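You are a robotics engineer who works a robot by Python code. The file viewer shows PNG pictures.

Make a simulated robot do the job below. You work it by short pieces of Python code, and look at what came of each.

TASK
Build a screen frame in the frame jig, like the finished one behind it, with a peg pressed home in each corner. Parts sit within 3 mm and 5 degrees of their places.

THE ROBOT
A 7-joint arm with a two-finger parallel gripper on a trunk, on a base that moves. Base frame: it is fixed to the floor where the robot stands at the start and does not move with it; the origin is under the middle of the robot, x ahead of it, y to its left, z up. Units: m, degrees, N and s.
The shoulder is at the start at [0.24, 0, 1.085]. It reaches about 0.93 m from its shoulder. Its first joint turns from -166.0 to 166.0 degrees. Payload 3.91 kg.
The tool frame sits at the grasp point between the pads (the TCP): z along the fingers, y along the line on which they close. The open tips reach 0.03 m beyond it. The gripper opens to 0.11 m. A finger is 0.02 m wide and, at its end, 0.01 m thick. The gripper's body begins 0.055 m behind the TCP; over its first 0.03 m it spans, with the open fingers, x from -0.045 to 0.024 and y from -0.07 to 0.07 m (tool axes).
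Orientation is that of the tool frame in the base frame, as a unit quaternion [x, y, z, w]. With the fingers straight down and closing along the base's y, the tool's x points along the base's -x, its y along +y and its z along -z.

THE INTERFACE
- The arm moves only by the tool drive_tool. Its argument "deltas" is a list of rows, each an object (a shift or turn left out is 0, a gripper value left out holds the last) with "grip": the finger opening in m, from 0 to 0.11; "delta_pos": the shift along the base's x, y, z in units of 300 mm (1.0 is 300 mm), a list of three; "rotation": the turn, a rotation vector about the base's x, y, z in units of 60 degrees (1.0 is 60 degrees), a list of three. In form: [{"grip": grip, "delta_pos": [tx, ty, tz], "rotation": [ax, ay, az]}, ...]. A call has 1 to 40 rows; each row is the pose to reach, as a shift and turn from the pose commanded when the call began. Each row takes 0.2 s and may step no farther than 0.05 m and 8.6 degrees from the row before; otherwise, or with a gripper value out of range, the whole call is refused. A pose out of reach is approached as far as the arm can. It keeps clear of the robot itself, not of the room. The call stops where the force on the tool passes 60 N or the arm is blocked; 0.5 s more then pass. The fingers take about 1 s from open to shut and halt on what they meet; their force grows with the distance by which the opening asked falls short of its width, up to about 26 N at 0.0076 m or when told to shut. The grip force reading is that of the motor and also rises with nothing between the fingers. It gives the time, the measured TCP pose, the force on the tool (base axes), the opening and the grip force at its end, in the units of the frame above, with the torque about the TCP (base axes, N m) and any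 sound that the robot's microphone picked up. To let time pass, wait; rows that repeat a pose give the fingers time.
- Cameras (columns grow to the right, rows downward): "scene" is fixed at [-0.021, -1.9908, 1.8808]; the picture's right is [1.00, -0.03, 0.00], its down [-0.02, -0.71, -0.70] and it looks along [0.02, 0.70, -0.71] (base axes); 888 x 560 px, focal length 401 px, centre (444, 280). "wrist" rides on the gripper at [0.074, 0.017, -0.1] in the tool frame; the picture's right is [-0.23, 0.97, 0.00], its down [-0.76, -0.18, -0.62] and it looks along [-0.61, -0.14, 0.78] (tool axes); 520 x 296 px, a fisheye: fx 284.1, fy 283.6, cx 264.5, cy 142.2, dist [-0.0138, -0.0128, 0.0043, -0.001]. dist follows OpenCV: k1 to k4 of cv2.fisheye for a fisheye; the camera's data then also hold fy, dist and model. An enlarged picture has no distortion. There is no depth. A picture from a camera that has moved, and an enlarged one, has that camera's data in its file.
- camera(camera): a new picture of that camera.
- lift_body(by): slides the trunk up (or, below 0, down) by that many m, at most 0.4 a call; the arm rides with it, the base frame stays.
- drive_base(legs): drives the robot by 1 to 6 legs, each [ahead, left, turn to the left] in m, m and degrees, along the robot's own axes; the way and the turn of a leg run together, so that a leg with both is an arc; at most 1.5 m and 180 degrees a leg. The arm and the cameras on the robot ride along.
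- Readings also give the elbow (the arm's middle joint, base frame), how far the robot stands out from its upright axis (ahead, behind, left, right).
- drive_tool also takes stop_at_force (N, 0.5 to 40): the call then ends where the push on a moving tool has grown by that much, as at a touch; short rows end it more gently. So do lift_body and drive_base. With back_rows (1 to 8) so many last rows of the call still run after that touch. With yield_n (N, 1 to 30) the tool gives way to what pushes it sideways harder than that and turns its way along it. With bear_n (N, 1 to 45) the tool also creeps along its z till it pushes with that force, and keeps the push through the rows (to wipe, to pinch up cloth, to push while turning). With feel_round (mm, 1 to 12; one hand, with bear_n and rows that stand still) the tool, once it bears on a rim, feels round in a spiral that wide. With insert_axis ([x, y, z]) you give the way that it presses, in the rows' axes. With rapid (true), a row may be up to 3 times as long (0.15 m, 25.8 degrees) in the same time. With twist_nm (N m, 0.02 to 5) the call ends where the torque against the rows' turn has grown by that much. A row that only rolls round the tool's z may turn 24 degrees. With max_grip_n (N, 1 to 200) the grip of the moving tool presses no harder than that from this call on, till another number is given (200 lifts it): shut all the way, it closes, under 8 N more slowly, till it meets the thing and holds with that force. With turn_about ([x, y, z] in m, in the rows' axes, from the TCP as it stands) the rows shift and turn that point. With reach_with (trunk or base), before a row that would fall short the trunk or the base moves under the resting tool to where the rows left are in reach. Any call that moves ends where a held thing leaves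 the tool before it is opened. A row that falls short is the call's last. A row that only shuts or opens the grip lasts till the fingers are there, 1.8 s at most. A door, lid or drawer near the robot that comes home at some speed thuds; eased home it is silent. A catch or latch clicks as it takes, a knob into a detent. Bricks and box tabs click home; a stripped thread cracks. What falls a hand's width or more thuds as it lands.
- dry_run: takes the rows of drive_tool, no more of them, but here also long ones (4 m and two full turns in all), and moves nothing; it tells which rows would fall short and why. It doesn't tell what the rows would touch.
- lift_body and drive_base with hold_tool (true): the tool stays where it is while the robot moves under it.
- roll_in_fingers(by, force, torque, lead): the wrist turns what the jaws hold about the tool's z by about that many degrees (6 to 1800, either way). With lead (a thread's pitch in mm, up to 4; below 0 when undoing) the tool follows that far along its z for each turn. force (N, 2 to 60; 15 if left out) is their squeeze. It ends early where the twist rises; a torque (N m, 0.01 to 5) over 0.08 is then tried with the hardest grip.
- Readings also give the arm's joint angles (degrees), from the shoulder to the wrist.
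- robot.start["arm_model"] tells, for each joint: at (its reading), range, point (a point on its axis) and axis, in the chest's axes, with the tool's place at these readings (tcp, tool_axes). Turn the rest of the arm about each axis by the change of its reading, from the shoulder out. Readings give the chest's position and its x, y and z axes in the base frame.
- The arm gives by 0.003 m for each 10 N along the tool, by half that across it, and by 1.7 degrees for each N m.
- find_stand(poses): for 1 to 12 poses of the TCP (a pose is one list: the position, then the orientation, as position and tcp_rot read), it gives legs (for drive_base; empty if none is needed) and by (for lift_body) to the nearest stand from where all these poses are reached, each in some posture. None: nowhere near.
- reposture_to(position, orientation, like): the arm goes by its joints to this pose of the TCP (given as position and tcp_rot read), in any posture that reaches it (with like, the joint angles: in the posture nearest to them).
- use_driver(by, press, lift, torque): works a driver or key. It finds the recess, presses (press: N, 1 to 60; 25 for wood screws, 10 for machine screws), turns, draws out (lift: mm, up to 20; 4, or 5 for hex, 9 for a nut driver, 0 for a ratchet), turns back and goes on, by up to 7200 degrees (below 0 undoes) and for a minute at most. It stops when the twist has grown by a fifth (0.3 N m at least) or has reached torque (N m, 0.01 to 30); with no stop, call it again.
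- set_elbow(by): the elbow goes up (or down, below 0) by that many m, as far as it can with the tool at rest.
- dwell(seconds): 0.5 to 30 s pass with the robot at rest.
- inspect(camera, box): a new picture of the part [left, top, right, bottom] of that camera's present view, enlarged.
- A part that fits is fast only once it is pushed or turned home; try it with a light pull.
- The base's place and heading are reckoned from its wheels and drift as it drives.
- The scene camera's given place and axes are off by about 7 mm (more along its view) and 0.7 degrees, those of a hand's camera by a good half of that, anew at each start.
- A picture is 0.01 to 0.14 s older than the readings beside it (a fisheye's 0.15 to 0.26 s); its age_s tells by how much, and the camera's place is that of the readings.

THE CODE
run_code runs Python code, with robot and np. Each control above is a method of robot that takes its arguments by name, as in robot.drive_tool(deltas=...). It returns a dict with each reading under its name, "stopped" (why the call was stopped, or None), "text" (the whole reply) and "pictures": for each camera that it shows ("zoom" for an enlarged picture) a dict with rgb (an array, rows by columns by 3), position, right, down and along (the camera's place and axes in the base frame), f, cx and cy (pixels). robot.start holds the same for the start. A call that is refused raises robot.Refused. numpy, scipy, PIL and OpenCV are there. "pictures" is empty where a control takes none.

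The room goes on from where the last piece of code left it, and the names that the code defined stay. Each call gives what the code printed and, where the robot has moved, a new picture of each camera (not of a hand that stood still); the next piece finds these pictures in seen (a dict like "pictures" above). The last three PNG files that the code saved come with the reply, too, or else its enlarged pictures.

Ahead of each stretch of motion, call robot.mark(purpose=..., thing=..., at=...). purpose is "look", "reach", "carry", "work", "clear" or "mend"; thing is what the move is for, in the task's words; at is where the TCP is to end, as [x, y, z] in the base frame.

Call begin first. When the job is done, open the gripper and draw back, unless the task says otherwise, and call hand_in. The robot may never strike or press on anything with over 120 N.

Request:
begin()

```text
The code runs in /workdir/runs/start0.
t: 0.0
position: [0.5341, 0.3976, 1.1779]
tcp_rot: [0.0, 1.0, 0.0, 0.0]
wrist_force: [0.3, 0.1, -0.1]
moment: [-0.03, 0.03, -0.06]
opening: 0.1101
grip_force: 0.1
joint angles: [-5.0, 115.7, -71.3, 85.3, -64.4, 108.9, -81.1]
elbow: [0.555, 0.0605, 1.2497]
trunk travel left (down, up): [-0.6, 0.082]
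robot x, y, heading: [0.0015, -0.0032, -0.0]
stands out: [0.626, 0.34, 0.468, 0.34]
chest position: [0.1399, 0.0004, 1.0843]
chest axes: [[1.0, 0.0, 0.0], [0.0, 1.0, 0.0], [0.0, 0.0, 1.0]]
at 0 s; pictures: scene, wrist
```

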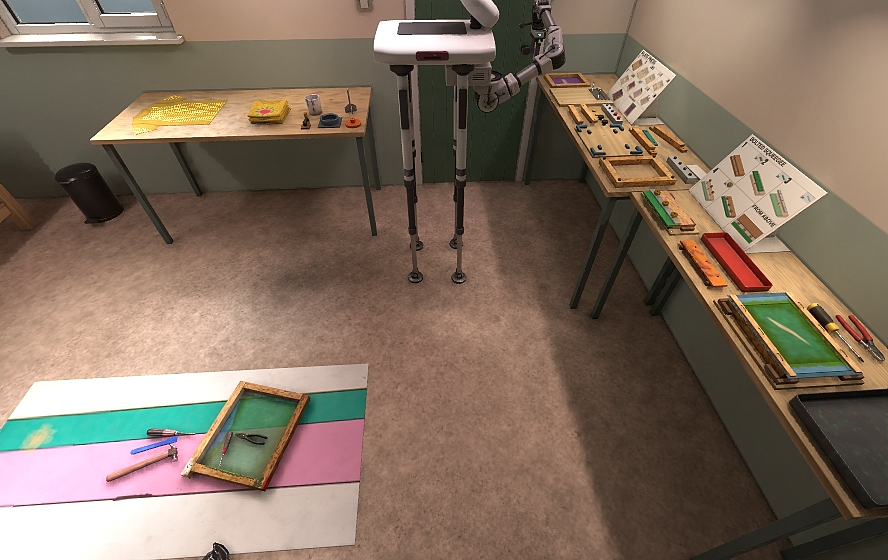

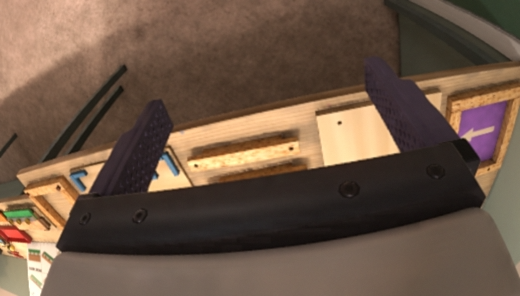

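```python
print(robot.start.keys())
for k,v in robot.start.items():
    if k!='pictures': print(k, v)
for c,p in robot.start['pictures'].items():
    print(c,{k:(v if k!='rgb' else v.shape) for k,v in p.items()})
r=robot.inspect(camera='scene',box=[520,40,740,220])
print({k:(v if k!='rgb' else v.shape) for k,v in r['pictures']['zoom'].items()})
r=robot.inspect(camera='scene',box=[560,100,700,200])
r=robot.inspect(camera='scene',box=[530,50,680,140])
```

```text
dict_keys(['stopped', 'text', 't', 'position', 'tcp_rot', 'wrist_force', 'moment', 'opening', 'grip_force', 'joint angles', 'elbow', 'trunk travel left (down, up)', 'robot x, y, heading', 'stands out', 'chest position', 'chest axes', 'pictures', 'arm_model'])
stopped None
text t: 0.0
position: [0.5341, 0.3976, 1.1779]
tcp_rot: [0.0, 1.0, 0.0, 0.0]
wrist_force: [0.3, 0.1, -0.1]
moment: [-0.03, 0.03, -0.06]
opening: 0.1101
grip_force: 0.1
joint angles: [-5.0, 115.7, -71.3, 85.3, -64.4, 108.9, -81.1]
elbow: [0.555, 0.0605, 1.2497]
trunk travel left (down, up): [-0.6, 0.082]
robot x, y, heading: [0.0015, -0.0032, -0.0]
stands out: [0.626, 0.34, 0.468, 0.34]
chest position: [0.1399, 0.0004, 1.0843]
chest axes: [[1.0, 0.0, 0.0], [0.0, 1.0, 0.0], [0.0, 0.0, 1.0]]
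t 0.0
position [0.5341, 0.3976, 1.1779]
tcp_rot [0.0, 1.0, 0.0, 0.0]
wrist_force [0.3, 0.1, -0.1]
moment [-0.03, 0.03, -0.06]
opening 0.1101
grip_force 0.1
joint angles [-5.0, 115.7, -71.3, 85.3, -64.4, 108.9, -81.1]
elbow [0.555, 0.0605, 1.2497]
trunk travel left (down, up) [-0.6, 0.082]
robot x, y, heading [0.0015, -0.0032, -0.0]
stands out [0.626, 0.34, 0.468, 0.34]
chest position [0.1399, 0.0004, 1.0843]
chest axes [[1.0, 0.0, 0.0], [0.0, 1.0, 0.0], [0.0, 0.0, 1.0]]
arm_model {'at': [-4.99, 115.69, -71.28, 85.3, -64.4, 108.87, -81.1], 'range': [[-164.0, 164.0], [-66.0, 124.0], [-147.0, 147.0], [2.0, 147.0], [-164.0, 164.0], [-115.0, 115.0], [-172.0, 172.0]], 'point': [[0.1, 0.0, 0.1], [0.1, 0.0, 0.0], [0.197, 0.0085, 0.0468], [0.4154, 0.0611, 0.1663], [0.4307, 0.1688, 0.218], [0.3947, 0.3977, 0.2972], [0.3947, 0.3977, 0.2272]], 'axis': [[0.0, 0.0, -1.0], [0.087, -0.9962, 0.0], [0.8977, 0.0784, 0.4336], [-0.3812, -0.3554, 0.8535], [-0.1468, 0.9347, 0.3237], [-0.9879, -0.1553, 0.0004], [-0.0005, 0.0002, -1.0]], 'slides': [False, False, False, False, False, False, False], 'tcp': [0.3946, 0.3977, 0.0922], 'tool_axes': [[-1.0, -0.0005, 0.0005], [-0.0005, 1.0, 0.0002], [-0.0005, 0.0002, -1.0]]}
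scene {'position': array([-0.021 , -1.9908,  1.8808]), 'right': array([ 0.9995, -0.0327,  0.    ]), 'down': array([-0.0234, -0.7141, -0.6997]), 'along': array([ 0.0229,  0.6993, -0.7145]), 'f': 400.7, 'cx': 444.0, 'cy': 280.0, 'age_s': 0.03, 'rgb': (560, 888, 3)}
wrist {'position': array([0.4599, 0.4151, 1.2786]), 'right': array([2.256e-01, 9.743e-01, 1.000e-04]), 'down': array([ 0.7614, -0.1763,  0.6238]), 'along': array([ 0.6078, -0.1407, -0.7816]), 'f': 284.1, 'cx': 264.5, 'cy': 142.2, 'fy': 283.6, 'dist': array([-0.0138, -0.0128,  0.0043, -0.001 ]), 'model': 'fisheye', 'age_s': 0.196, 'rgb': (296, 520, 3)}
{'position': array([-0.021 , -1.9908,  1.8808]), 'right': array([ 0.9995, -0.0327,  0.    ]), 'down': array([-0.0234, -0.7141, -0.6997]), 'along': array([ 0.0229,  0.6993, -0.7145]), 'f': 1246.6, 'cx': -134.7, 'cy': 746.7, 'age_s': 0.03, 'rgb': (560, 888, 3)}
at 0 s; pictures: 002_zoom.png, 003_zoom.png, 004_zoom.png
```

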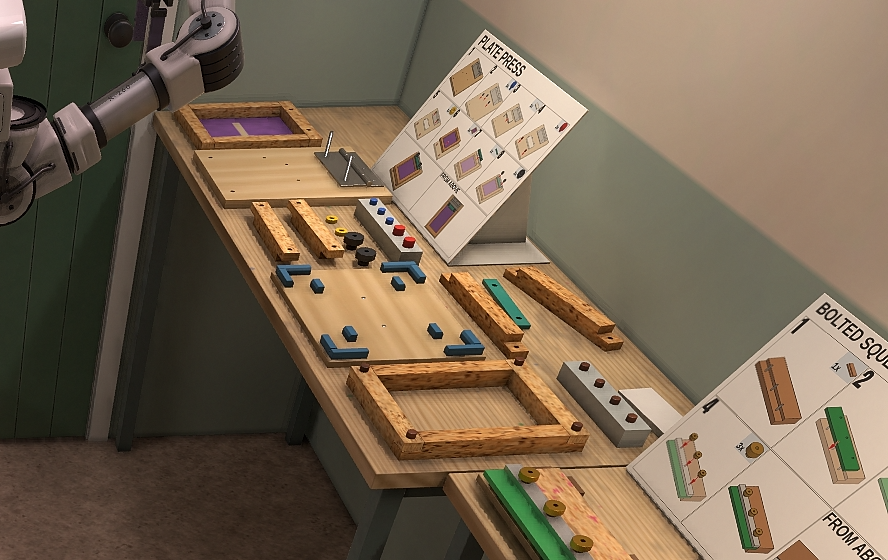

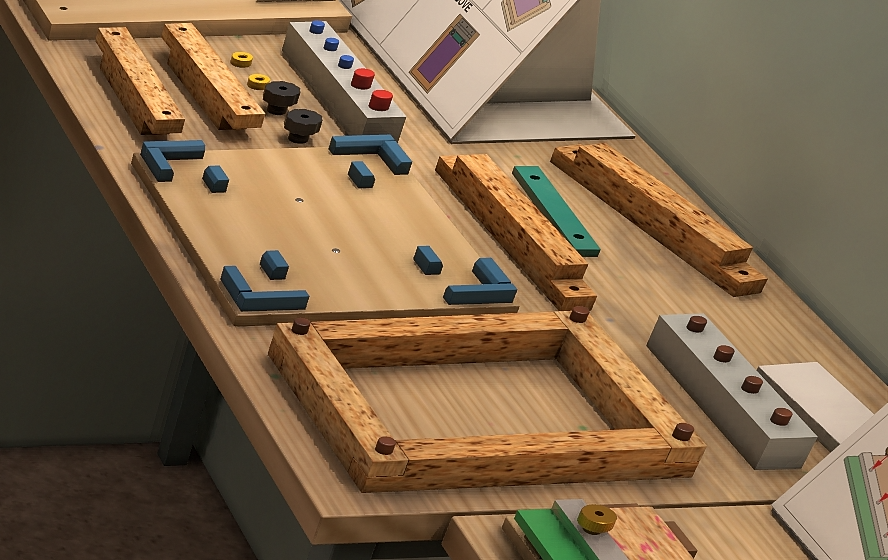

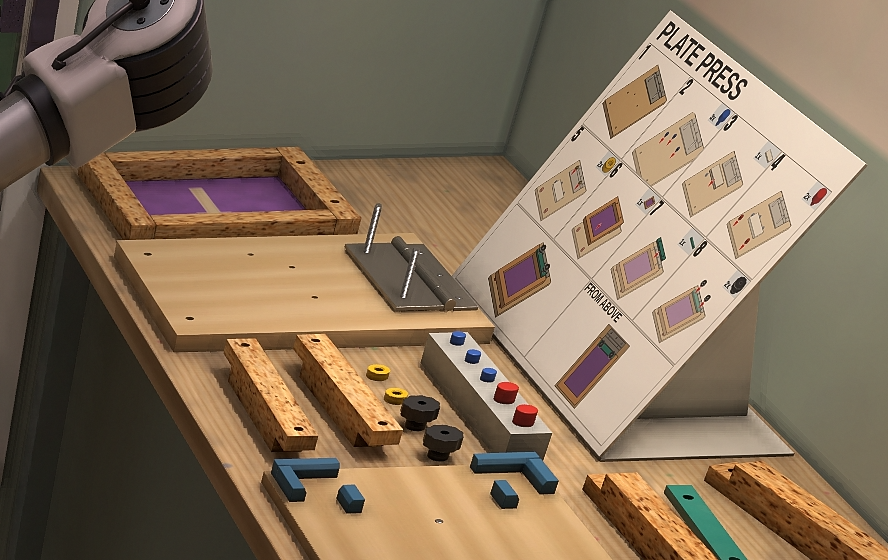

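```python
from PIL import Image
Z={}
def zoom(name,box,cam='scene',save=True):
    r=robot.inspect(camera=cam,box=box)
    Z[name]=r['pictures']['zoom']
    if save: Image.fromarray(Z[name]['rgb']).save(name+'.png')
    print(name,{k:Z[name][k] for k in ('f','cx','cy')})
    return Z[name]
zoom('jig',[575,115,650,162.3])
zoom('model',[595,143,680,196.6])
zoom('long',[620,118,690,162.1])
```

```text
jig {'f': 4744.1, 'cx': -1550.9, 'cy': 1953.5}
model {'f': 4186.2, 'cx': -1577.5, 'cy': 1431.3}
long {'f': 5083.3, 'cx': -2232.7, 'cy': 2055.4}
at 0 s; pictures: jig.png, model.png, long.png
```

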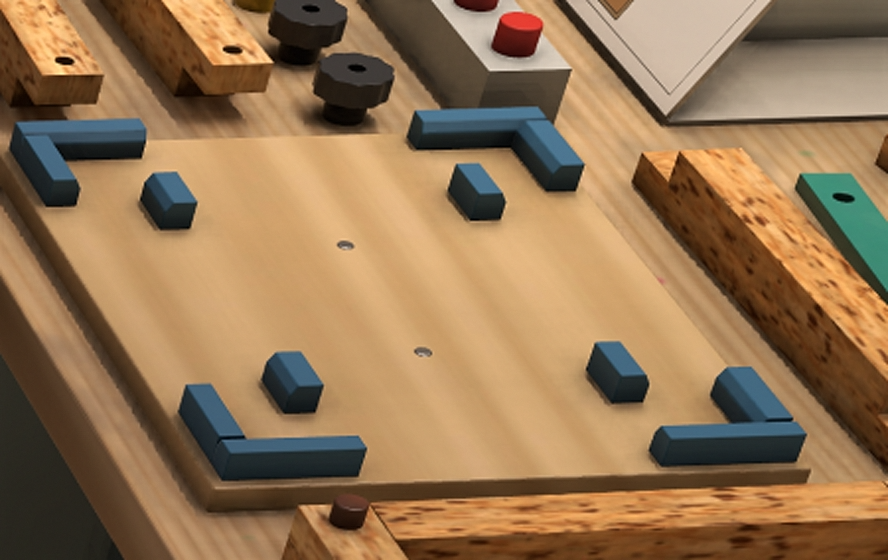

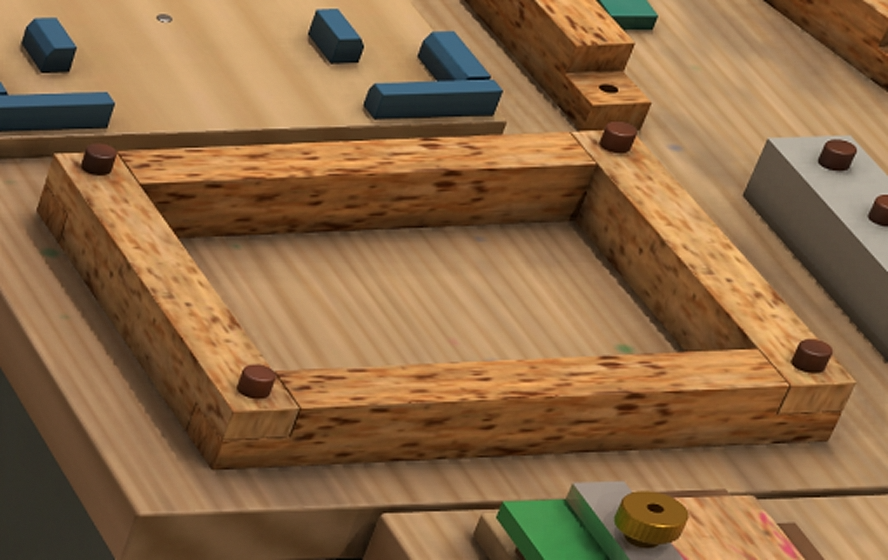

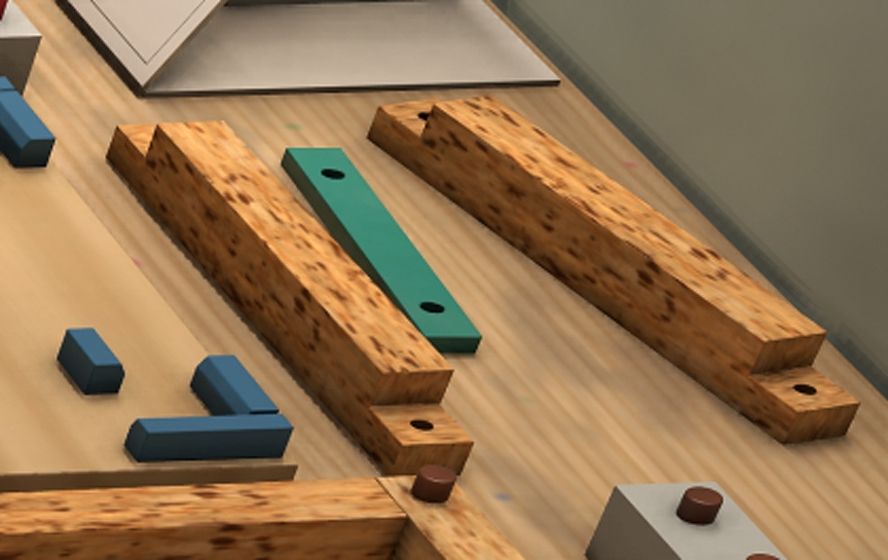

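```python
zoom('short',[565,98,620,132.7])
zoom('pegs',[655,147,710,181.7])
zoom('w0',[0,40,520,296],cam='wrist')
```

```text
short {'f': 6411.3, 'cx': -1932.0, 'cy': 2914.4}
pegs {'f': 6411.3, 'cx': -3372.0, 'cy': 2130.4}
w0 {'f': 155.0, 'cx': 270.7, 'cy': 226.8}
at 0 s; pictures: short.png, pegs.png, w0.png
```

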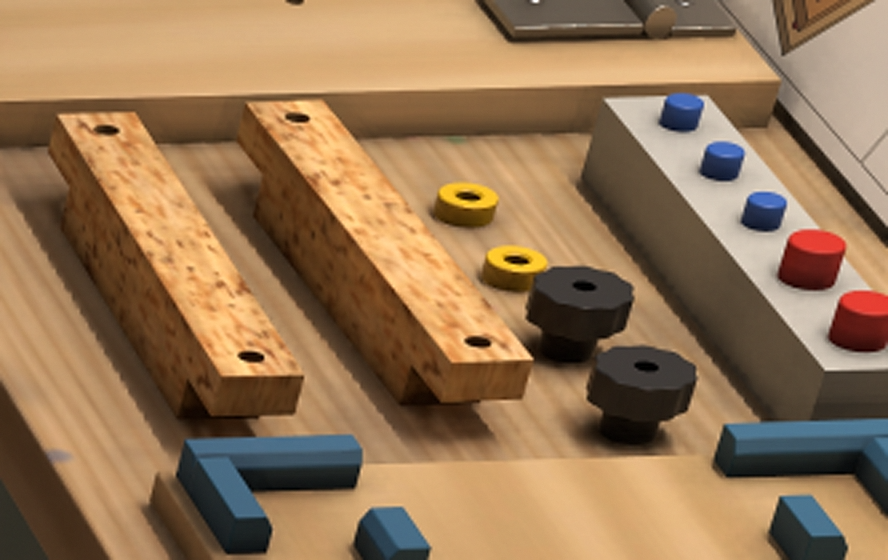

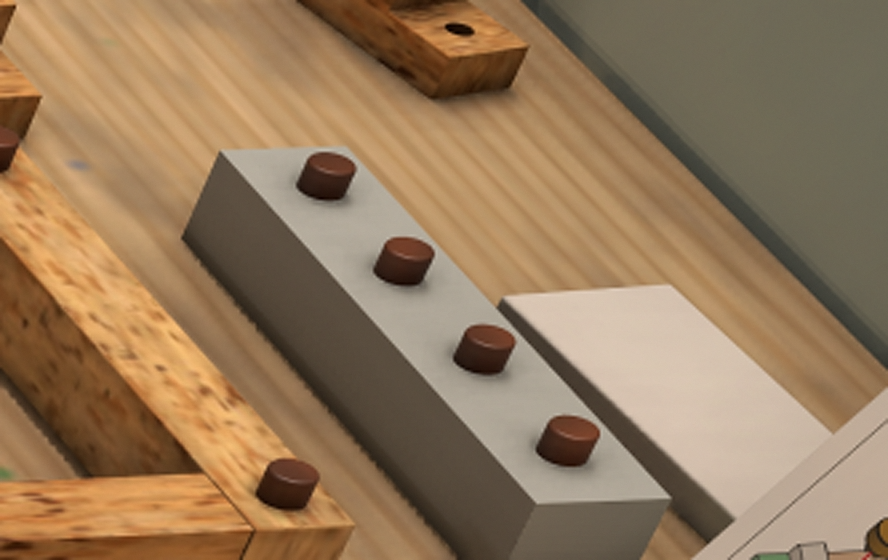

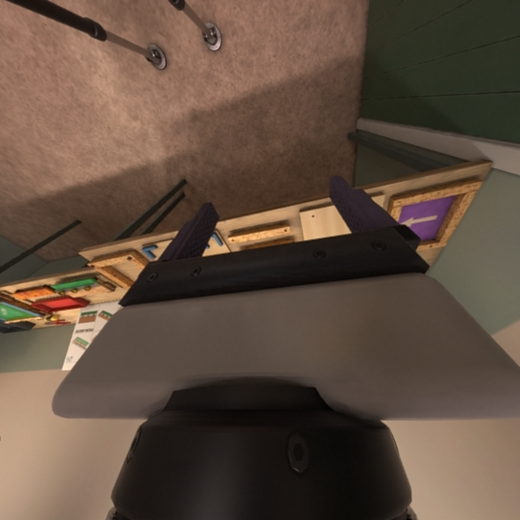

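```python
import cv2
from scipy.spatial.transform import Rotation as Rot
np.set_printoptions(precision=4,suppress=True,linewidth=150)
def ray(p,u,v):
    if p.get('model')=='fisheye':
        K=np.array([[p['f'],0,p['cx']],[0,p['fy'],p['cy']],[0,0,1.]])
        x,y=cv2.fisheye.undistortPoints(np.array([[[u,v]]],float),K,np.array(p['dist'],float).reshape(4,1))[0,0]
    else:
        x,y=(u-p['cx'])/p['f'],(v-p['cy'])/p.get('fy',p['f'])
    d=np.array(p['along'])+x*np.array(p['right'])+y*np.array(p['down'])
    return np.array(p['position']),d/np.linalg.norm(d)
def onz(p,u,v,z):
    o,d=ray(p,u,v); return o+d*(z-o[2])/d[2]
def proj(p,X):
    X=np.atleast_2d(X)-np.array(p['position'])
    c=np.stack([X@np.array(p['right']),X@np.array(p['down']),X@np.array(p['along'])],1)
    if p.get('model')=='fisheye':
        r=np.hypot(c[:,0],c[:,1]);th=np.arctan2(r,c[:,2]);k=p['dist']
        td=th*(1+k[0]*th**2+k[1]*th**4+k[2]*th**6+k[3]*th**8)
        return np.stack([p['cx']+p['f']*td*c[:,0]/r,p['cy']+p['fy']*td*c[:,1]/r],1)
    return np.stack([p['cx']+p['f']*c[:,0]/c[:,2],p['cy']+p.get('fy',p['f'])*c[:,1]/c[:,2]],1)
def tri(obs):
    A=np.zeros((3,3));b=np.zeros(3);R=[]
    for p,u,v in obs:
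        o,d=ray(p,u,v);M=np.eye(3)-np.outer(d,d);A+=M;b+=M@o;R.append((o,M))
    X=np.linalg.solve(A,b)
    return X,[round(float(np.linalg.norm(M@(X-o))),4) for o,M in R]
W0=robot.start['pictures']['wrist']
zoom('w1',[170,100,330,200],cam='wrist')
zoom('w2',[40,130,200,230],cam='wrist')
print({k:v for k,v in Z['w1'].items() if k!='rgb'},Z['w1']['rgb'].shape)
print(tri([(Z['short'],250,357),(W0,201,162)]))
print(tri([(Z['short'],106,130),(W0,290,148)]))
```

```text
w1 {'f': 881.1, 'cx': 309.5, 'cy': 233.7}
w2 {'f': 607.8, 'cx': 660.4, 'cy': 147.6}
{'position': array([0.4599, 0.4151, 1.2786]), 'right': array([0.2256, 0.9743, 0.0001]), 'down': array([ 0.7614, -0.1763,  0.6238]), 'along': array([ 0.6078, -0.1407, -0.7816]), 'f': 881.1, 'cx': 309.5, 'cy': 233.7, 'age_s': 0.196} (520, 520, 3)
(array([0.8078, 0.2092, 0.8854]), [0.0171, 0.0171])
(array([0.8018, 0.386 , 0.8941]), [0.0153, 0.0153])
at 0 s; pictures: w1.png, w2.png
```

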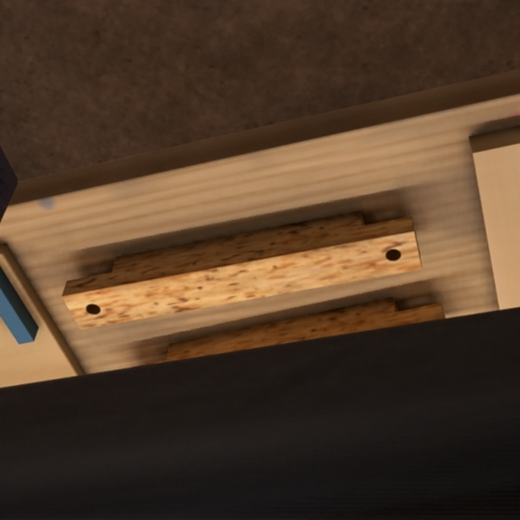

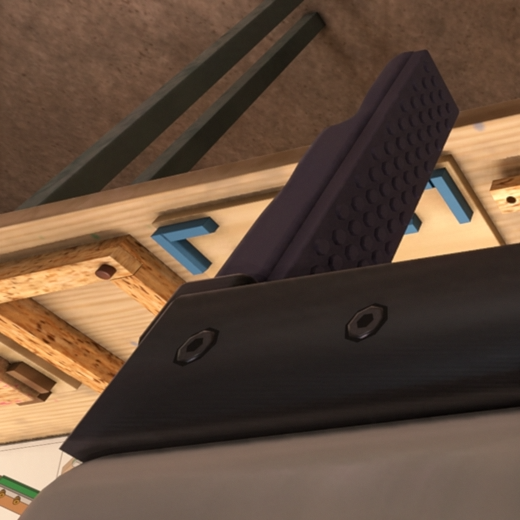

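```python
for nm,(a,b) in {'h1':((250,357),(93,309)),'h2':((106,130),(393,255))}.items():
    print(tri([(Z['short'],*a),(Z['w1'],*b)]))
print('modelpeg',tri([(Z['model'],99,151),(Z['w2'],105,272)]))
def show(n,pts,z):
    for k,(u,v) in pts.items(): print(n,k,onz(Z[n],u,v,z))
T=0.85
show('short',{'A_near':(250,357),'A_far':(106,130),'B_near':(478,342),'B_far':(297,118),'A_c1':(219,377),'A_c2':(302,376),'A_c3':(57,114),'A_c4':(135,113)},T+0.03)
show('short',{'A_bot':(177,416),'A_bot2':(258,416),'A_bot3':(63,227)},T)
show('long',{'C_near':(421,425),'D_near':(805,389),'D_far':(426,116),'C1':(400,445),'C2':(473,442),'C3':(117,126),'D1':(796,412),'D2':(859,405),'D3':(377,107)},T+0.015)
show('long',{'Ct1':(383,375),'Ct2':(452,370),'Ct3':(157,124),'Ct4':(224,121),'Dt1':(761,343),'Dt2':(826,331),'Dt3':(433,105),'Dt4':(494,97)},T+0.03)
show('model',{'p1':(99,151),'p2':(620,129),'p3':(257,374),'p4':(813,348)},T+0.04)
show('model',{'c1':(54,154),'c3':(232,413),'c4':(856,382)},T+0.03)
show('model',{'b1':(38,208),'b3':(217,468),'b4':(829,440)},T)
show('jig',{'plate1':(212,487),'plate2':(810,470),'s1':(345,245),'s2':(423,352),'L3':(222,479),'L4':(797,461),'i1':(160,229),'i1b':(191,228),'i2':(471,220),'i2b':(502,219),'i3':(284,413),'i3b':(316,412),'i4':(612,403),'i4b':(644,401),'o1':(46,207),'o1b':(76,206),'o2':(547,191),'o2b':(576,190)},T+0.01)
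show('pegs',{'p1':(329,165),'p2':(406,249),'p3':(486,337),'p4':(570,428)},T+0.05)
```

```text
(array([0.8067, 0.2   , 0.8914]), [0.0141, 0.0141])
(array([0.8034, 0.388 , 0.8939]), [0.0142, 0.0142])
modelpeg (array([ 0.8067, -0.2268,  0.895 ]), [0.0151, 0.0151])
short A_near [0.835  0.2458 0.88  ]
short A_far [0.8339 0.4441 0.88  ]
short B_near [0.9204 0.2554 0.88  ]
short B_far [0.9096 0.4528 0.88  ]
short A_c1 [0.8195 0.2299 0.88  ]
short A_c2 [0.8493 0.2297 0.88  ]
short A_c3 [0.819  0.4595 0.88  ]
short A_c4 [0.849  0.4594 0.88  ]
short A_bot [0.8208 0.2648 0.85  ]
short A_bot2 [0.8502 0.2638 0.85  ]
short A_bot3 [0.8202 0.4282 0.85  ]
long C_near [ 1.1235 -0.102   0.865 ]
long D_near [ 1.2937 -0.0773  0.865 ]
long D_far [1.2378 0.176  0.865 ]
long C1 [ 1.1084 -0.1181  0.865 ]
long C2 [ 1.139  -0.1166  0.865 ]
long C3 [1.0963 0.1706 0.865 ]
long D1 [ 1.2812 -0.0963  0.865 ]
long D2 [ 1.3097 -0.0913  0.865 ]
long D3 [1.2194 0.1856 0.865 ]
long Ct1 [ 1.1077 -0.0883  0.88  ]
long Ct2 [ 1.1375 -0.0851  0.88  ]
long Ct3 [1.0981 0.1401 0.88  ]
long Ct4 [1.1285 0.142  0.88  ]
long Dt1 [ 1.2737 -0.0665  0.88  ]
long Dt2 [ 1.3051 -0.0572  0.88  ]
long Dt3 [1.2266 0.1546 0.88  ]
long Dt4 [1.2567 0.1615 0.88  ]
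model p1 [ 0.8309 -0.2     0.89  ]
model p2 [ 1.0855 -0.1874  0.89  ]
model p3 [ 0.8391 -0.3965  0.89  ]
model p4 [ 1.0929 -0.3834  0.89  ]
model c1 [ 0.8171 -0.1841  0.88  ]
model c3 [ 0.826  -0.4116  0.88  ]
model c4 [ 1.111  -0.3956  0.88  ]
model b1 [ 0.8187 -0.1812  0.85  ]
model b3 [ 0.8296 -0.4085  0.85  ]
model b4 [ 1.1116 -0.395   0.85  ]
jig plate1 [ 0.8017 -0.1306  0.86  ]
jig plate2 [ 1.0655 -0.1244  0.86  ]
jig s1 [0.9297 0.0913 0.86  ]
jig s2 [ 0.9323 -0.0129  0.86  ]
jig L3 [ 0.8081 -0.1238  0.86  ]
jig L4 [ 1.0629 -0.1164  0.86  ]
jig i1 [0.8483 0.1102 0.86  ]
jig i1b [0.8631 0.1107 0.86  ]
jig i2 [0.9967 0.1145 0.86  ]
jig i2b [1.0116 0.1151 0.86  ]
jig i3 [ 0.8527 -0.0666  0.86  ]
jig i3b [ 0.8671 -0.0662  0.86  ]
jig i4 [ 1.0007 -0.0624  0.86  ]
jig i4b [ 1.0155 -0.061   0.86  ]
jig o1 [0.8011 0.1343 0.86  ]
jig o1b [0.8155 0.1348 0.86  ]
jig o2 [1.0425 0.143  0.86  ]
jig o2b [1.0566 0.1435 0.86  ]
pegs p1 [ 1.1698 -0.2267  0.9   ]
pegs p2 [ 1.1709 -0.2772  0.9   ]
pegs p3 [ 1.1718 -0.3283  0.9   ]
pegs p4 [ 1.173  -0.3791  0.9   ]
at 0 s; pictures: none, as the robot has not moved
```

```python
zoom('robot',[340,0,640,300])
zoom('hand',[500,0,590,80])
Rdown=Rot.from_quat([0,1,0,0])
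def Ryaw(a): return Rot.from_euler('z',a,degrees=True)*Rdown
def P(x,y,z,a): return [x,y,z]+list(Ryaw(a).as_quat())
for s in (90,-90):
    poses=[P(1.245,0.0,0.905,s+12),P(1.245,0.0,1.0,s+12),P(1.095,-0.02,0.905,s),P(0.81,-0.02,0.915,s),P(0.81,0.295,0.905,s),P(0.91,0.11,0.92,0),P(0.91,-0.15,0.92,0),P(1.15,-0.42,0.94,0),P(1.15,-0.42,1.0,0),P(0.81,-0.15,0.94,0),P(0.81,0.11,0.94,0)]
    r=robot.find_stand(poses=poses); print(s,r['text'])
```

```text
robot {'f': 748.0, 'cx': 358.1, 'cy': 522.7}
hand {'f': 2804.9, 'cx': -263.0, 'cy': 1960.0}
90 legs: [[0.45, -0.15, 0.0]]
by: -0.2
-90 legs: [[0.45, -0.15, 0.0]]
by: -0.2
at 0 s; pictures: scene, wrist, robot.png, hand.png
```

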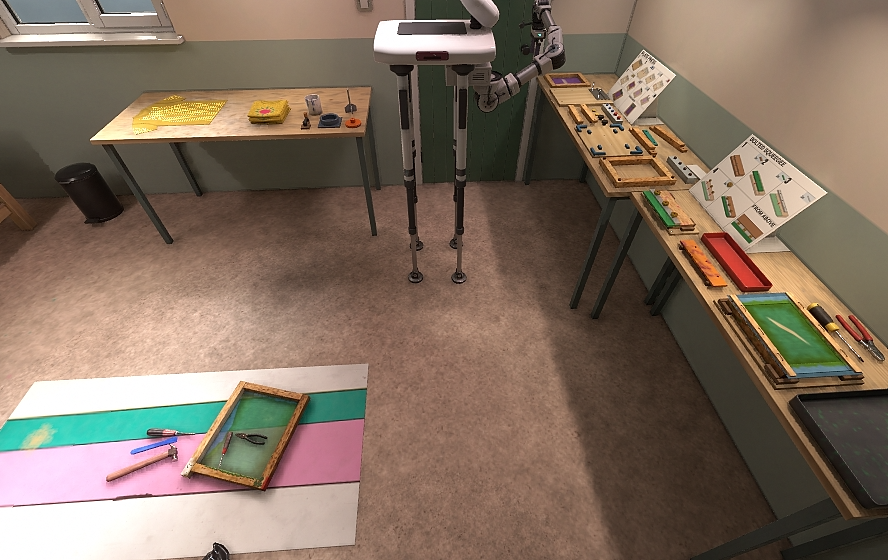

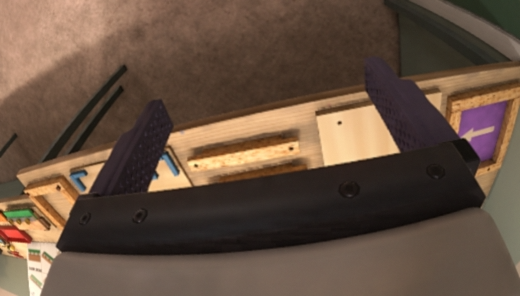

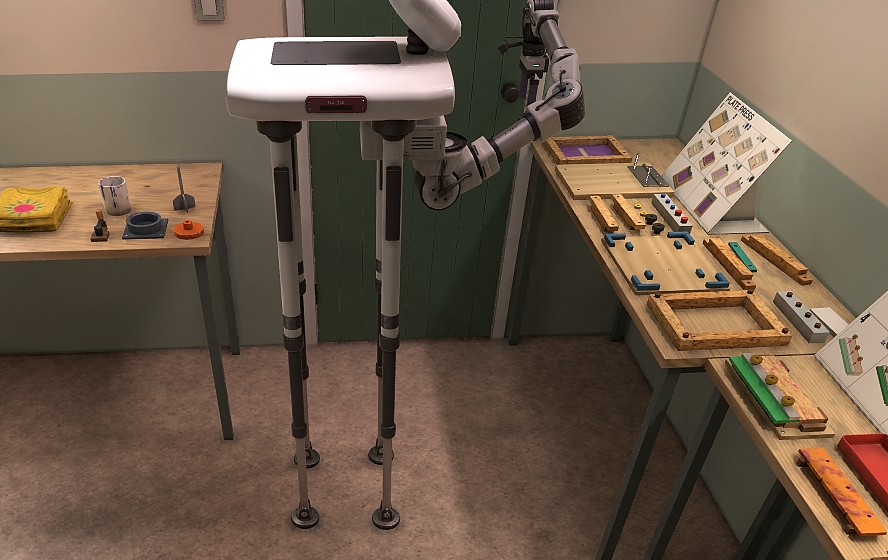

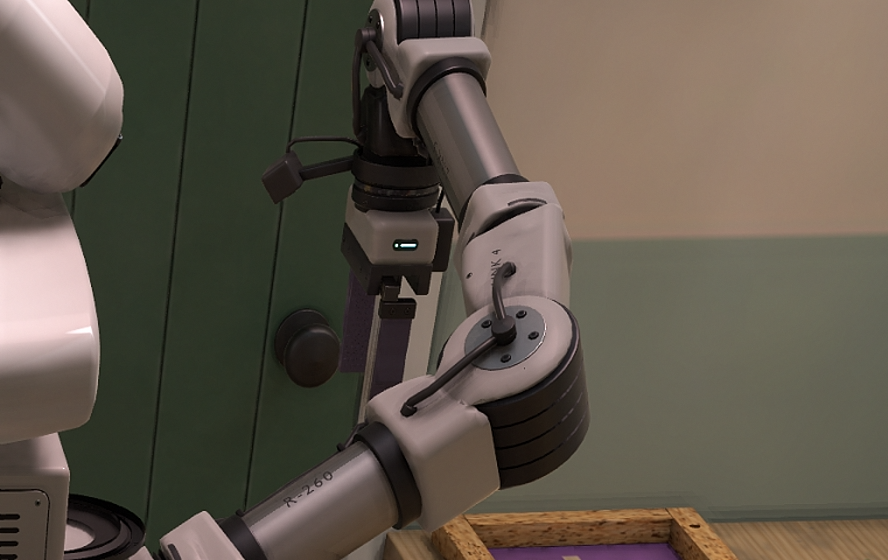

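```python
zoom('fL',[110,85,200,175],cam='wrist')
zoom('fR',[345,45,435,135],cam='wrist')
zoom('card2',[660,120,780,220])
def toolpose(r):
    return np.array(r['position']),Rot.from_quat(r['tcp_rot'])
p0,R0=toolpose(robot.start)
for s,n in ((-1,'fL'),(1,'fR')):
    X=np.array([[sx*0.01,s*0.055,0.03] for sx in (1,-1)])
    print(n,proj(Z[n],p0+R0.apply(X)))
AM=robot.start['arm_model']
def fk(q):
    R=np.eye(3);t=np.zeros(3);pts=[]
    for i in range(7):
        a=np.array(AM['axis'][i]);a=a/np.linalg.norm(a);c=np.array(AM['point'][i])
        pts.append(R@c+t)
        Ri=Rot.from_rotvec(a*np.radians(q[i]-AM['at'][i])).as_matrix()
        t=R@(c-Ri@c)+t;R=R@Ri
    return R@np.array(AM['tcp'])+t,R@np.array(AM['tool_axes']).T,pts
from scipy.optimize import least_squares
lo,hi=np.array(AM['range']).T
def ik(p,Rt,q0,ez=0.12):
    def f(q):
        x,R,pts=fk(q)
        return np.r_[(x-p)*100,Rot.from_matrix(R@Rt.as_matrix().T).as_rotvec()*30,(pts[3][2]-ez)*0.5]
    s=least_squares(f,np.clip(q0,lo+1e-3,hi-1e-3),bounds=(lo,hi));x,R,pts=fk(s.x)
    return s.x,np.linalg.norm(x-p),pts[3]
for bx,by in ((0.34,-0.05),(0.35,-0.1)):
    ch=np.array([0.14+bx,by,1.0843]);q=np.array(AM['at'])
    print(bx,by)
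    for x,y,z,a in [(1.095,0.1,1.1,-90),(1.095,-0.02,0.905,-90),(0.81,-0.02,0.915,-90),(1.245,0,0.905,-78),(1.245,0,1.0,-78),(0.81,0.295,0.905,-90),(0.91,0.11,0.92,0),(0.91,-0.15,0.92,0),(0.91,-0.15,0.92,-90),(1.15,-0.42,0.94,-90),(0.81,-0.15,0.94,-90),(0.81,0.11,0.94,-90)]:
        q,e,el=ik(np.array([x,y,z])-ch,Ryaw(a),q);print((x,y,z,a),q.round(0),round(e,4),el+ch)
```

```text
fL {'f': 1340.6, 'cx': 829.8, 'cy': 326.4}
fR {'f': 1192.9, 'cx': -348.4, 'cy': 523.4}
card2 {'f': 2244.0, 'cx': -1101.6, 'cy': 896.0}
fL [[332.3881 150.4565]
 [406.3508 288.3704]]
fR [[ 99.3267 178.7832]
 [ 98.9201 329.7714]]
0.34 -0.05
(1.095, 0.1, 1.1, -90) [ 29. 108. -76.  85. -73. 105. -30.] 0.0 [ 0.8941 -0.1835  1.2043]
(1.095, -0.02, 0.905, -90) [  45.  111. -104.  100.  -71.   73.  -40.] 0.0 [ 0.8455 -0.2644  1.2043]
(0.81, -0.02, 0.915, -90) [ 68. 121. -90. 147. -68.  65. -17.] 0.0258 [ 0.7267 -0.3223  1.272 ]
(1.245, 0, 0.905, -78) [  15.  113. -136.   57.  -43.   71.  -79.] 0.0 [ 0.9151 -0.1145  1.2043]
(1.245, 0, 1.0, -78) [  20.  112. -112.   52.  -60.   87.  -75.] 0.0 [ 0.9101 -0.1366  1.2043]
(0.81, 0.295, 0.905, -90) [  4. 110. -98. 121. -76.  73.  24.] 0.0 [ 0.921  -0.0362  1.2043]
(0.91, 0.11, 0.92, 0) [ 40. 110. -92. 130. -76.  76. -92.] 0.0 [ 0.8636 -0.2398  1.2043]
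(0.91, -0.15, 0.92, 0) [  85.  110.  -91.  134.  -76.   76. -133.] 0.0 [ 0.6465 -0.3847  1.2043]
(0.91, -0.15, 0.92, -90) [ 85. 110. -91. 134. -76.  76. -43.] 0.0 [ 0.6464 -0.3847  1.2043]
(1.15, -0.42, 0.94, -90) [  51.  113. -134.   50.  -43.   76. -106.] 0.0 [ 0.8148 -0.2976  1.2043]
(0.81, -0.15, 0.94, -90) [101. 112. -82. 147. -70.  76. -45.] 0.0098 [ 0.5517 -0.3825  1.2239]
(0.81, 0.11, 0.94, -90) [ 40. 109. -83. 144. -73.  79.  14.] 0.0 [ 0.8613 -0.2432  1.2043]
0.35 -0.1
(1.095, 0.1, 1.1, -90) [ 23. 108. -77.  83. -73. 105. -25.] 0.0 [ 0.9168 -0.1983  1.2043]
(1.095, -0.02, 0.905, -90) [  40.  111. -104.  101.  -71.   73.  -34.] 0.0 [ 0.8735 -0.29    1.2043]
(0.81, -0.02, 0.915, -90) [ 56. 120. -90. 147. -69.  66.  -4.] 0.0243 [ 0.7948 -0.3373  1.2649]
(1.245, 0, 0.905, -78) [  12.  113. -133.   58.  -45.   71.  -73.] 0.0 [ 0.9281 -0.1466  1.2043]
(1.245, 0, 1.0, -78) [  17.  111. -110.   54.  -61.   87.  -70.] 0.0 [ 0.9245 -0.1677  1.2043]
(0.81, 0.295, 0.905, -90) [  -5.  110. -100.  114.  -75.   73.   25.] 0.0 [ 0.925  -0.0348  1.2043]
(0.91, 0.11, 0.92, 0) [ 31. 110. -93. 127. -76.  76. -86.] 0.0 [ 0.9    -0.2428  1.2043]
(0.91, -0.15, 0.92, 0) [  79.  109.  -90.  138.  -76.   76. -123.] 0.0 [ 0.6903 -0.4262  1.2043]
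(0.91, -0.15, 0.92, -90) [ 79. 109. -90. 138. -76.  76. -33.] 0.0 [ 0.6903 -0.4262  1.2043]
(1.15, -0.42, 0.94, -90) [  58.  112. -117.   64.  -58.   78.  -93.] 0.0 [ 0.7965 -0.3717  1.2043]
(0.81, -0.15, 0.94, -90) [ 92. 124. -84. 147. -62.  67. -40.] 0.0269 [ 0.6131 -0.3975  1.2889]
(0.81, 0.11, 0.94, -90) [ 29. 109. -84. 140. -74.  79.  21.] 0.0 [ 0.9037 -0.2344  1.2043]
at 0 s; pictures: fL.png, fR.png, card2.png
```

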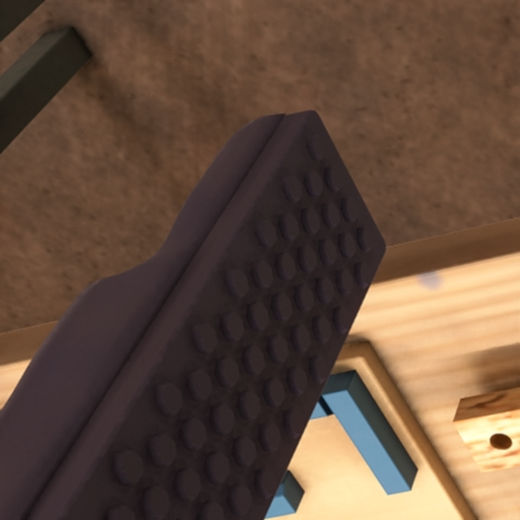

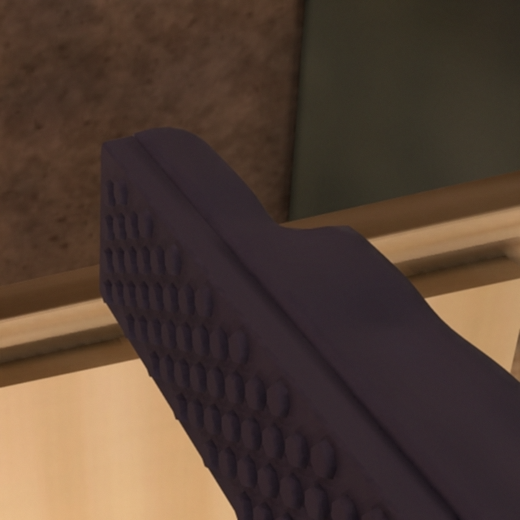

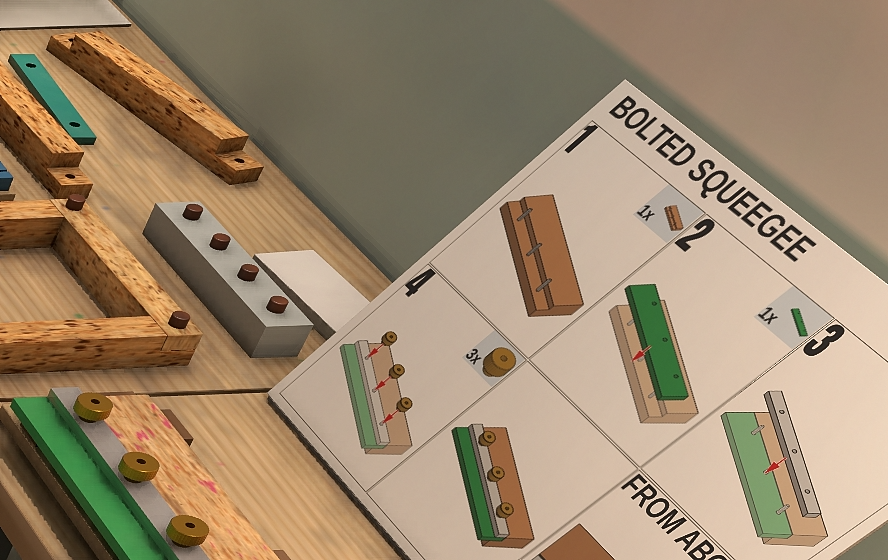

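```python
def adj(p,dr,dt):
    q=dict(p);R=Rot.from_rotvec(dr)
    for k in('right','down','along'): q[k]=R.apply(np.array(p[k]))
    q['position']=np.array(p['position'])+dt
    return q
M=[('short',(250,357),'w1',(93,309)),('short',(106,130),'w1',(393,255)),('model',(99,151),'w2',(104,274)),('short',(219,377),'w1',(63,296)),('short',(57,114),'w1',(415,232)),('short',(135,113),'w1',(421,270)),('short',(302,376),'w1',(77,328)),('short',(177,416),'w1',(114,259)),('short',(58,456),'w1',(46,203))]
def f(x):
    r=[x[0:3]/np.radians(.5),x[3:6]/.005,x[6:9]/np.radians(.3),x[9:12]/.003];X=x[12:].reshape(-1,3)
    for (a,ua,b,ub),Xi in zip(M,X):
        r.append((proj(adj(Z[a],x[0:3],x[3:6]),Xi)[0]-ua)/2);r.append((proj(adj(Z[b],x[6:9],x[9:12]),Xi)[0]-ub)/1.5)
    r.append((X[[1,3,4,5,6],2]-X[0,2])/.0005)
    return np.concatenate(r)
x0=np.r_[np.zeros(12),np.concatenate([tri([(Z[a],*ua),(Z[b],*ub)])[0] for a,ua,b,ub in M])]
s=least_squares(f,x0);xs=s.x;print(s.cost,np.degrees(xs[:3]),xs[3:6],np.degrees(xs[6:9]),xs[9:12]);print(xs[12:].reshape(-1,3))
def S(n): return adj(Z[n],xs[:3],xs[3:6])
top=xs[14];T=top-0.03;print(T)
def show(n,pts,z):
    for k,(u,v) in pts.items(): print(n,k,onz(S(n),u,v,z))
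show('short',{'A_near':(250,357),'A_far':(106,130),'B_near':(478,342),'B_far':(297,118)},T+0.03)
show('long',{'Ct1':(383,375),'Ct2':(452,370),'Ct3':(157,124),'Ct4':(224,121),'Dt1':(761,343),'Dt2':(826,331),'Dt3':(433,105),'Dt4':(494,97)},T+0.03)
show('long',{'g1':(288,149),'g2':(341,148),'g3':(481,337)},T+0.008)
show('jig',{'L3':(222,479),'L4':(797,461),'i1':(160,229),'i2b':(502,219),'i3':(284,413),'i4b':(644,401),'o1b':(76,206),'o2':(547,191),'L1':(143,157),'L2':(412,149)},T+0.01)
show('pegs',{'p1':(329,165),'p2':(406,249),'p3':(486,337),'p4':(570,428)},T+0.05)
show('card2',{'bl':(268,396)},T); b=onz(S('card2'),268,396,T)
o,d=ray(S('card2'),625,79);print('card top',o+d*(b[1]-o[1])/d[1])
show('model',{'table':(135,516)},T)
```

```text
2.217192665144074 [-0.3751  0.4957  0.1051] [-0.0017  0.     -0.0014] [-0.1902 -0.0507  0.227 ] [ 0.0006 -0.      0.0005]
[[ 0.8035  0.1964  0.877 ]
 [ 0.801   0.3875  0.877 ]
 [ 0.8034 -0.234   0.886 ]
 [ 0.7889  0.1821  0.8769]
 [ 0.7865  0.4029  0.877 ]
 [ 0.8158  0.4021  0.8771]
 [ 0.8173  0.1802  0.8771]
 [ 0.788   0.211   0.8495]
 [ 0.739   0.1853  0.8477]]
0.8470090220789397
short A_near [0.8036 0.1963 0.877 ]
short A_far [0.8012 0.3877 0.877 ]
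short B_near [0.8866 0.2042 0.877 ]
short B_far [0.8746 0.3947 0.877 ]
long Ct1 [ 1.0713 -0.131   0.877 ]
long Ct2 [ 1.1002 -0.1282  0.877 ]
long Ct3 [1.06  0.09  0.877]
long Ct4 [1.0895 0.0914 0.877 ]
long Dt1 [ 1.232  -0.1122  0.877 ]
long Dt2 [ 1.2623 -0.1036  0.877 ]
long Dt3 [1.1843 0.1019 0.877 ]
long Dt4 [1.2134 0.1081 0.877 ]
long g1 [1.1317 0.1094 0.855 ]
long g2 [1.1549 0.1092 0.855 ]
long g3 [ 1.1476 -0.0606  0.855 ]
jig L3 [ 0.7801 -0.1607  0.857 ]
jig L4 [ 1.0283 -0.1569  0.857 ]
jig i1 [0.8177 0.0657 0.857 ]
jig i2b [0.9765 0.0679 0.857 ]
jig i3 [ 0.8233 -0.1058  0.857 ]
jig i4b [ 0.9817 -0.1026  0.857 ]
jig o1b [0.7855 0.09   0.857 ]
jig o2 [1.0063 0.0944 0.857 ]
jig L1 [0.83   0.1376 0.857 ]
jig L2 [0.9578 0.1396 0.857 ]
pegs p1 [ 1.1325 -0.2664  0.897 ]
pegs p2 [ 1.134  -0.3154  0.897 ]
pegs p3 [ 1.1354 -0.3648  0.897 ]
pegs p4 [ 1.1371 -0.4142  0.897 ]
card2 bl [ 1.1224 -0.4755  0.847 ]
card top [ 1.2686 -0.4755  1.1113]
model table [ 0.7559 -0.4729  0.847 ]
at 0 s; pictures: none, as the robot has not moved
```

```python
q=np.array(AM['at'])
for j4 in (2,10,20,30,40,135,140,147):
    q[3]=j4;x,R,pts=fk(q);print(j4,np.linalg.norm(pts[5]-pts[1]))
pts_=np.array([(1.225,0,0.885),(1.225,0,0.95),(1.08,-0.02,0.885),(0.803,-0.01,0.895),(0.803,-0.01,0.95),(0.803,-0.14,0.915),(0.803,-0.14,0.98),(0.803,0.12,0.915),(0.8,0.29,0.885),(1.137,-0.414,0.925),(1.137,-0.414,0.98)])+[0,0,0.205]
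for bz in (0.05,0,-0.05,-0.08,-0.1,-0.12):
    best=[]
    for bx in np.arange(0.25,0.42,0.005):
        for by in np.arange(-0.35,0.2,0.01):
            d=np.linalg.norm(pts_-[0.24+bx,by,1.085+bz],axis=1);best.append((min(d.min()-0.26,0.72-d.max()),bx,by))
    print(bz,np.array(max(best)))
```

```text
2 0.7211838166817862
10 0.7234655468721075
20 0.721361500932457
30 0.713767458406091
40 0.7007412145422177
135 0.34066386797820125
140 0.31249809141913015
147 0.2720788707924835
0.05 [ 0.02  0.29 -0.07]
0 [ 0.0176  0.38   -0.35  ]
-0.05 [ 0.022  0.395 -0.35 ]
-0.08 [ 0.0262  0.405  -0.35  ]
-0.1 [ 0.0299  0.415  -0.35  ]
-0.12 [ 0.0296  0.415  -0.34  ]
at 0 s; pictures: none, as the robot has not moved
```

```python
robot.mark(purpose='reach',thing='long rail of the screen frame',at=[0.824,0.328,1.178])
r=robot.drive_base(legs=[[0.29,-0.07,0]]);print(r['text'])
LAST=r
```

```text
t: 2.3
position: [0.8245, 0.3201, 1.1761]
tcp_rot: [0.003, 1.0, 0.0, 0.0]
wrist_force: [0.0, -0.2, 1.0]
moment: [-0.06, -0.01, 0.02]
opening: 0.1101
grip_force: 0.1
joint angles: [-5.0, 115.7, -71.3, 85.3, -64.4, 108.9, -81.1]
elbow: [0.844, -0.0186, 1.2529]
trunk travel left (down, up): [-0.6, 0.082]
robot x, y, heading: [0.2898, -0.0744, -0.2]
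stands out: [0.627, 0.34, 0.468, 0.34]
chest position: [0.4276, -0.0747, 1.0853]
chest axes: [[1.0, -0.005, -0.0004], [0.005, 1.0, 0.0001], [0.0004, -0.0001, 1.0]]
at 2 s; pictures: scene, wrist
```

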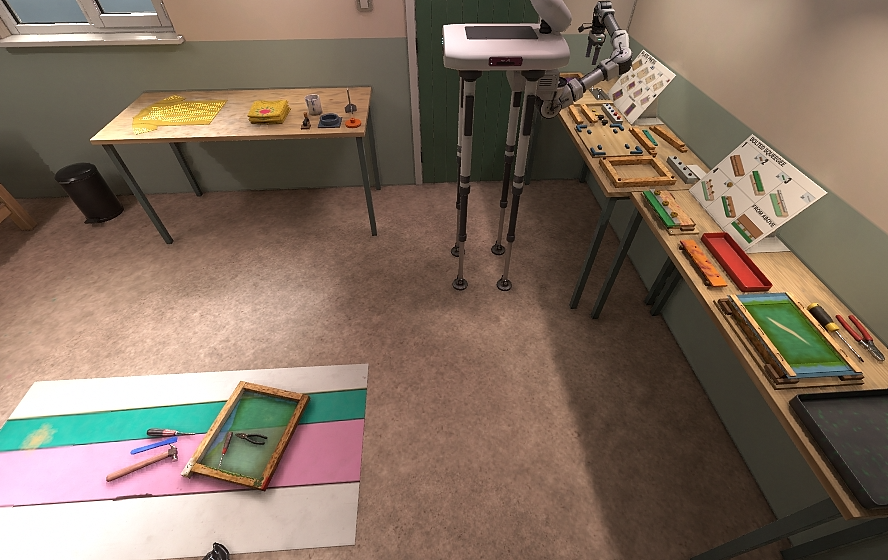

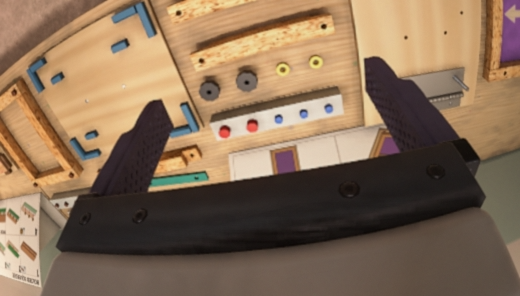

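```python
def campose(p): return {k:np.array(p[k]) for k in('position','right','down','along')}
print(LAST['position'],LAST['tcp_rot']);print(campose(seen['wrist']))
r=robot.camera(camera='wrist');print(r.keys());print(r['text']);print(campose(r['pictures']['wrist']))
zoom('a_jig',[20,0,210,170],cam='wrist');print(campose(Z['a_jig']))
zoom('a_B',[160,0,345,110],cam='wrist')
zoom('a_jig2',[100,0,170,70],cam='wrist')
zoom('a_jig3',[20,45,85,110],cam='wrist',save=False)
zoom('a_jig4',[60,110,125,175],cam='wrist',save=False)
zoom('a_jig5',[150,90,220,175],cam='wrist',save=False)
zoom('a_jig6',[70,60,145,125],cam='wrist',save=False)
zoom('a_B1',[180,20,240,110],cam='wrist',save=False)
zoom('a_B2',[275,0,350,80],cam='wrist',save=False)
```

```text
[0.8245, 0.3201, 1.1761] [0.003, 1.0, 0.0, 0.0]
{'position': array([0.7496, 0.3393, 1.2792]), 'right': array([ 0.2304,  0.9731, -0.0001]), 'down': array([ 0.7615, -0.1803,  0.6225]), 'along': array([ 0.6058, -0.1435, -0.7826])}
dict_keys(['stopped', 'text', 'taken', 'pictures'])
taken
{'position': array([0.7496, 0.3393, 1.2792]), 'right': array([ 0.2304,  0.9731, -0.0001]), 'down': array([ 0.7615, -0.1803,  0.6225]), 'along': array([ 0.6058, -0.1435, -0.7826])}
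a_jig {'f': 427.9, 'cx': 603.2, 'cy': 406.3}
{'position': array([0.7496, 0.3393, 1.2792]), 'right': array([ 0.2304,  0.9731, -0.0001]), 'down': array([ 0.7615, -0.1803,  0.6225]), 'along': array([ 0.6058, -0.1435, -0.7826])}
a_B {'f': 693.6, 'cx': 296.6, 'cy': 501.7}
a_jig2 {'f': 1347.1, 'cx': 997.7, 'cy': 874.6}
a_jig3 {'f': 957.4, 'cx': 1231.7, 'cy': 569.1}
a_jig4 {'f': 1448.6, 'cx': 1297.7, 'cy': 257.7}
a_jig5 {'f': 1618.9, 'cx': 738.3, 'cy': 319.8}
a_jig6 {'f': 1263.2, 'cx': 1087.5, 'cy': 531.0}
a_B1 {'f': 1430.0, 'cx': 557.8, 'cy': 683.1}
a_B2 {'f': 1491.2, 'cx': -24.5, 'cy': 852.8}
at 2 s; pictures: a_jig.png, a_B.png, a_jig2.png
```

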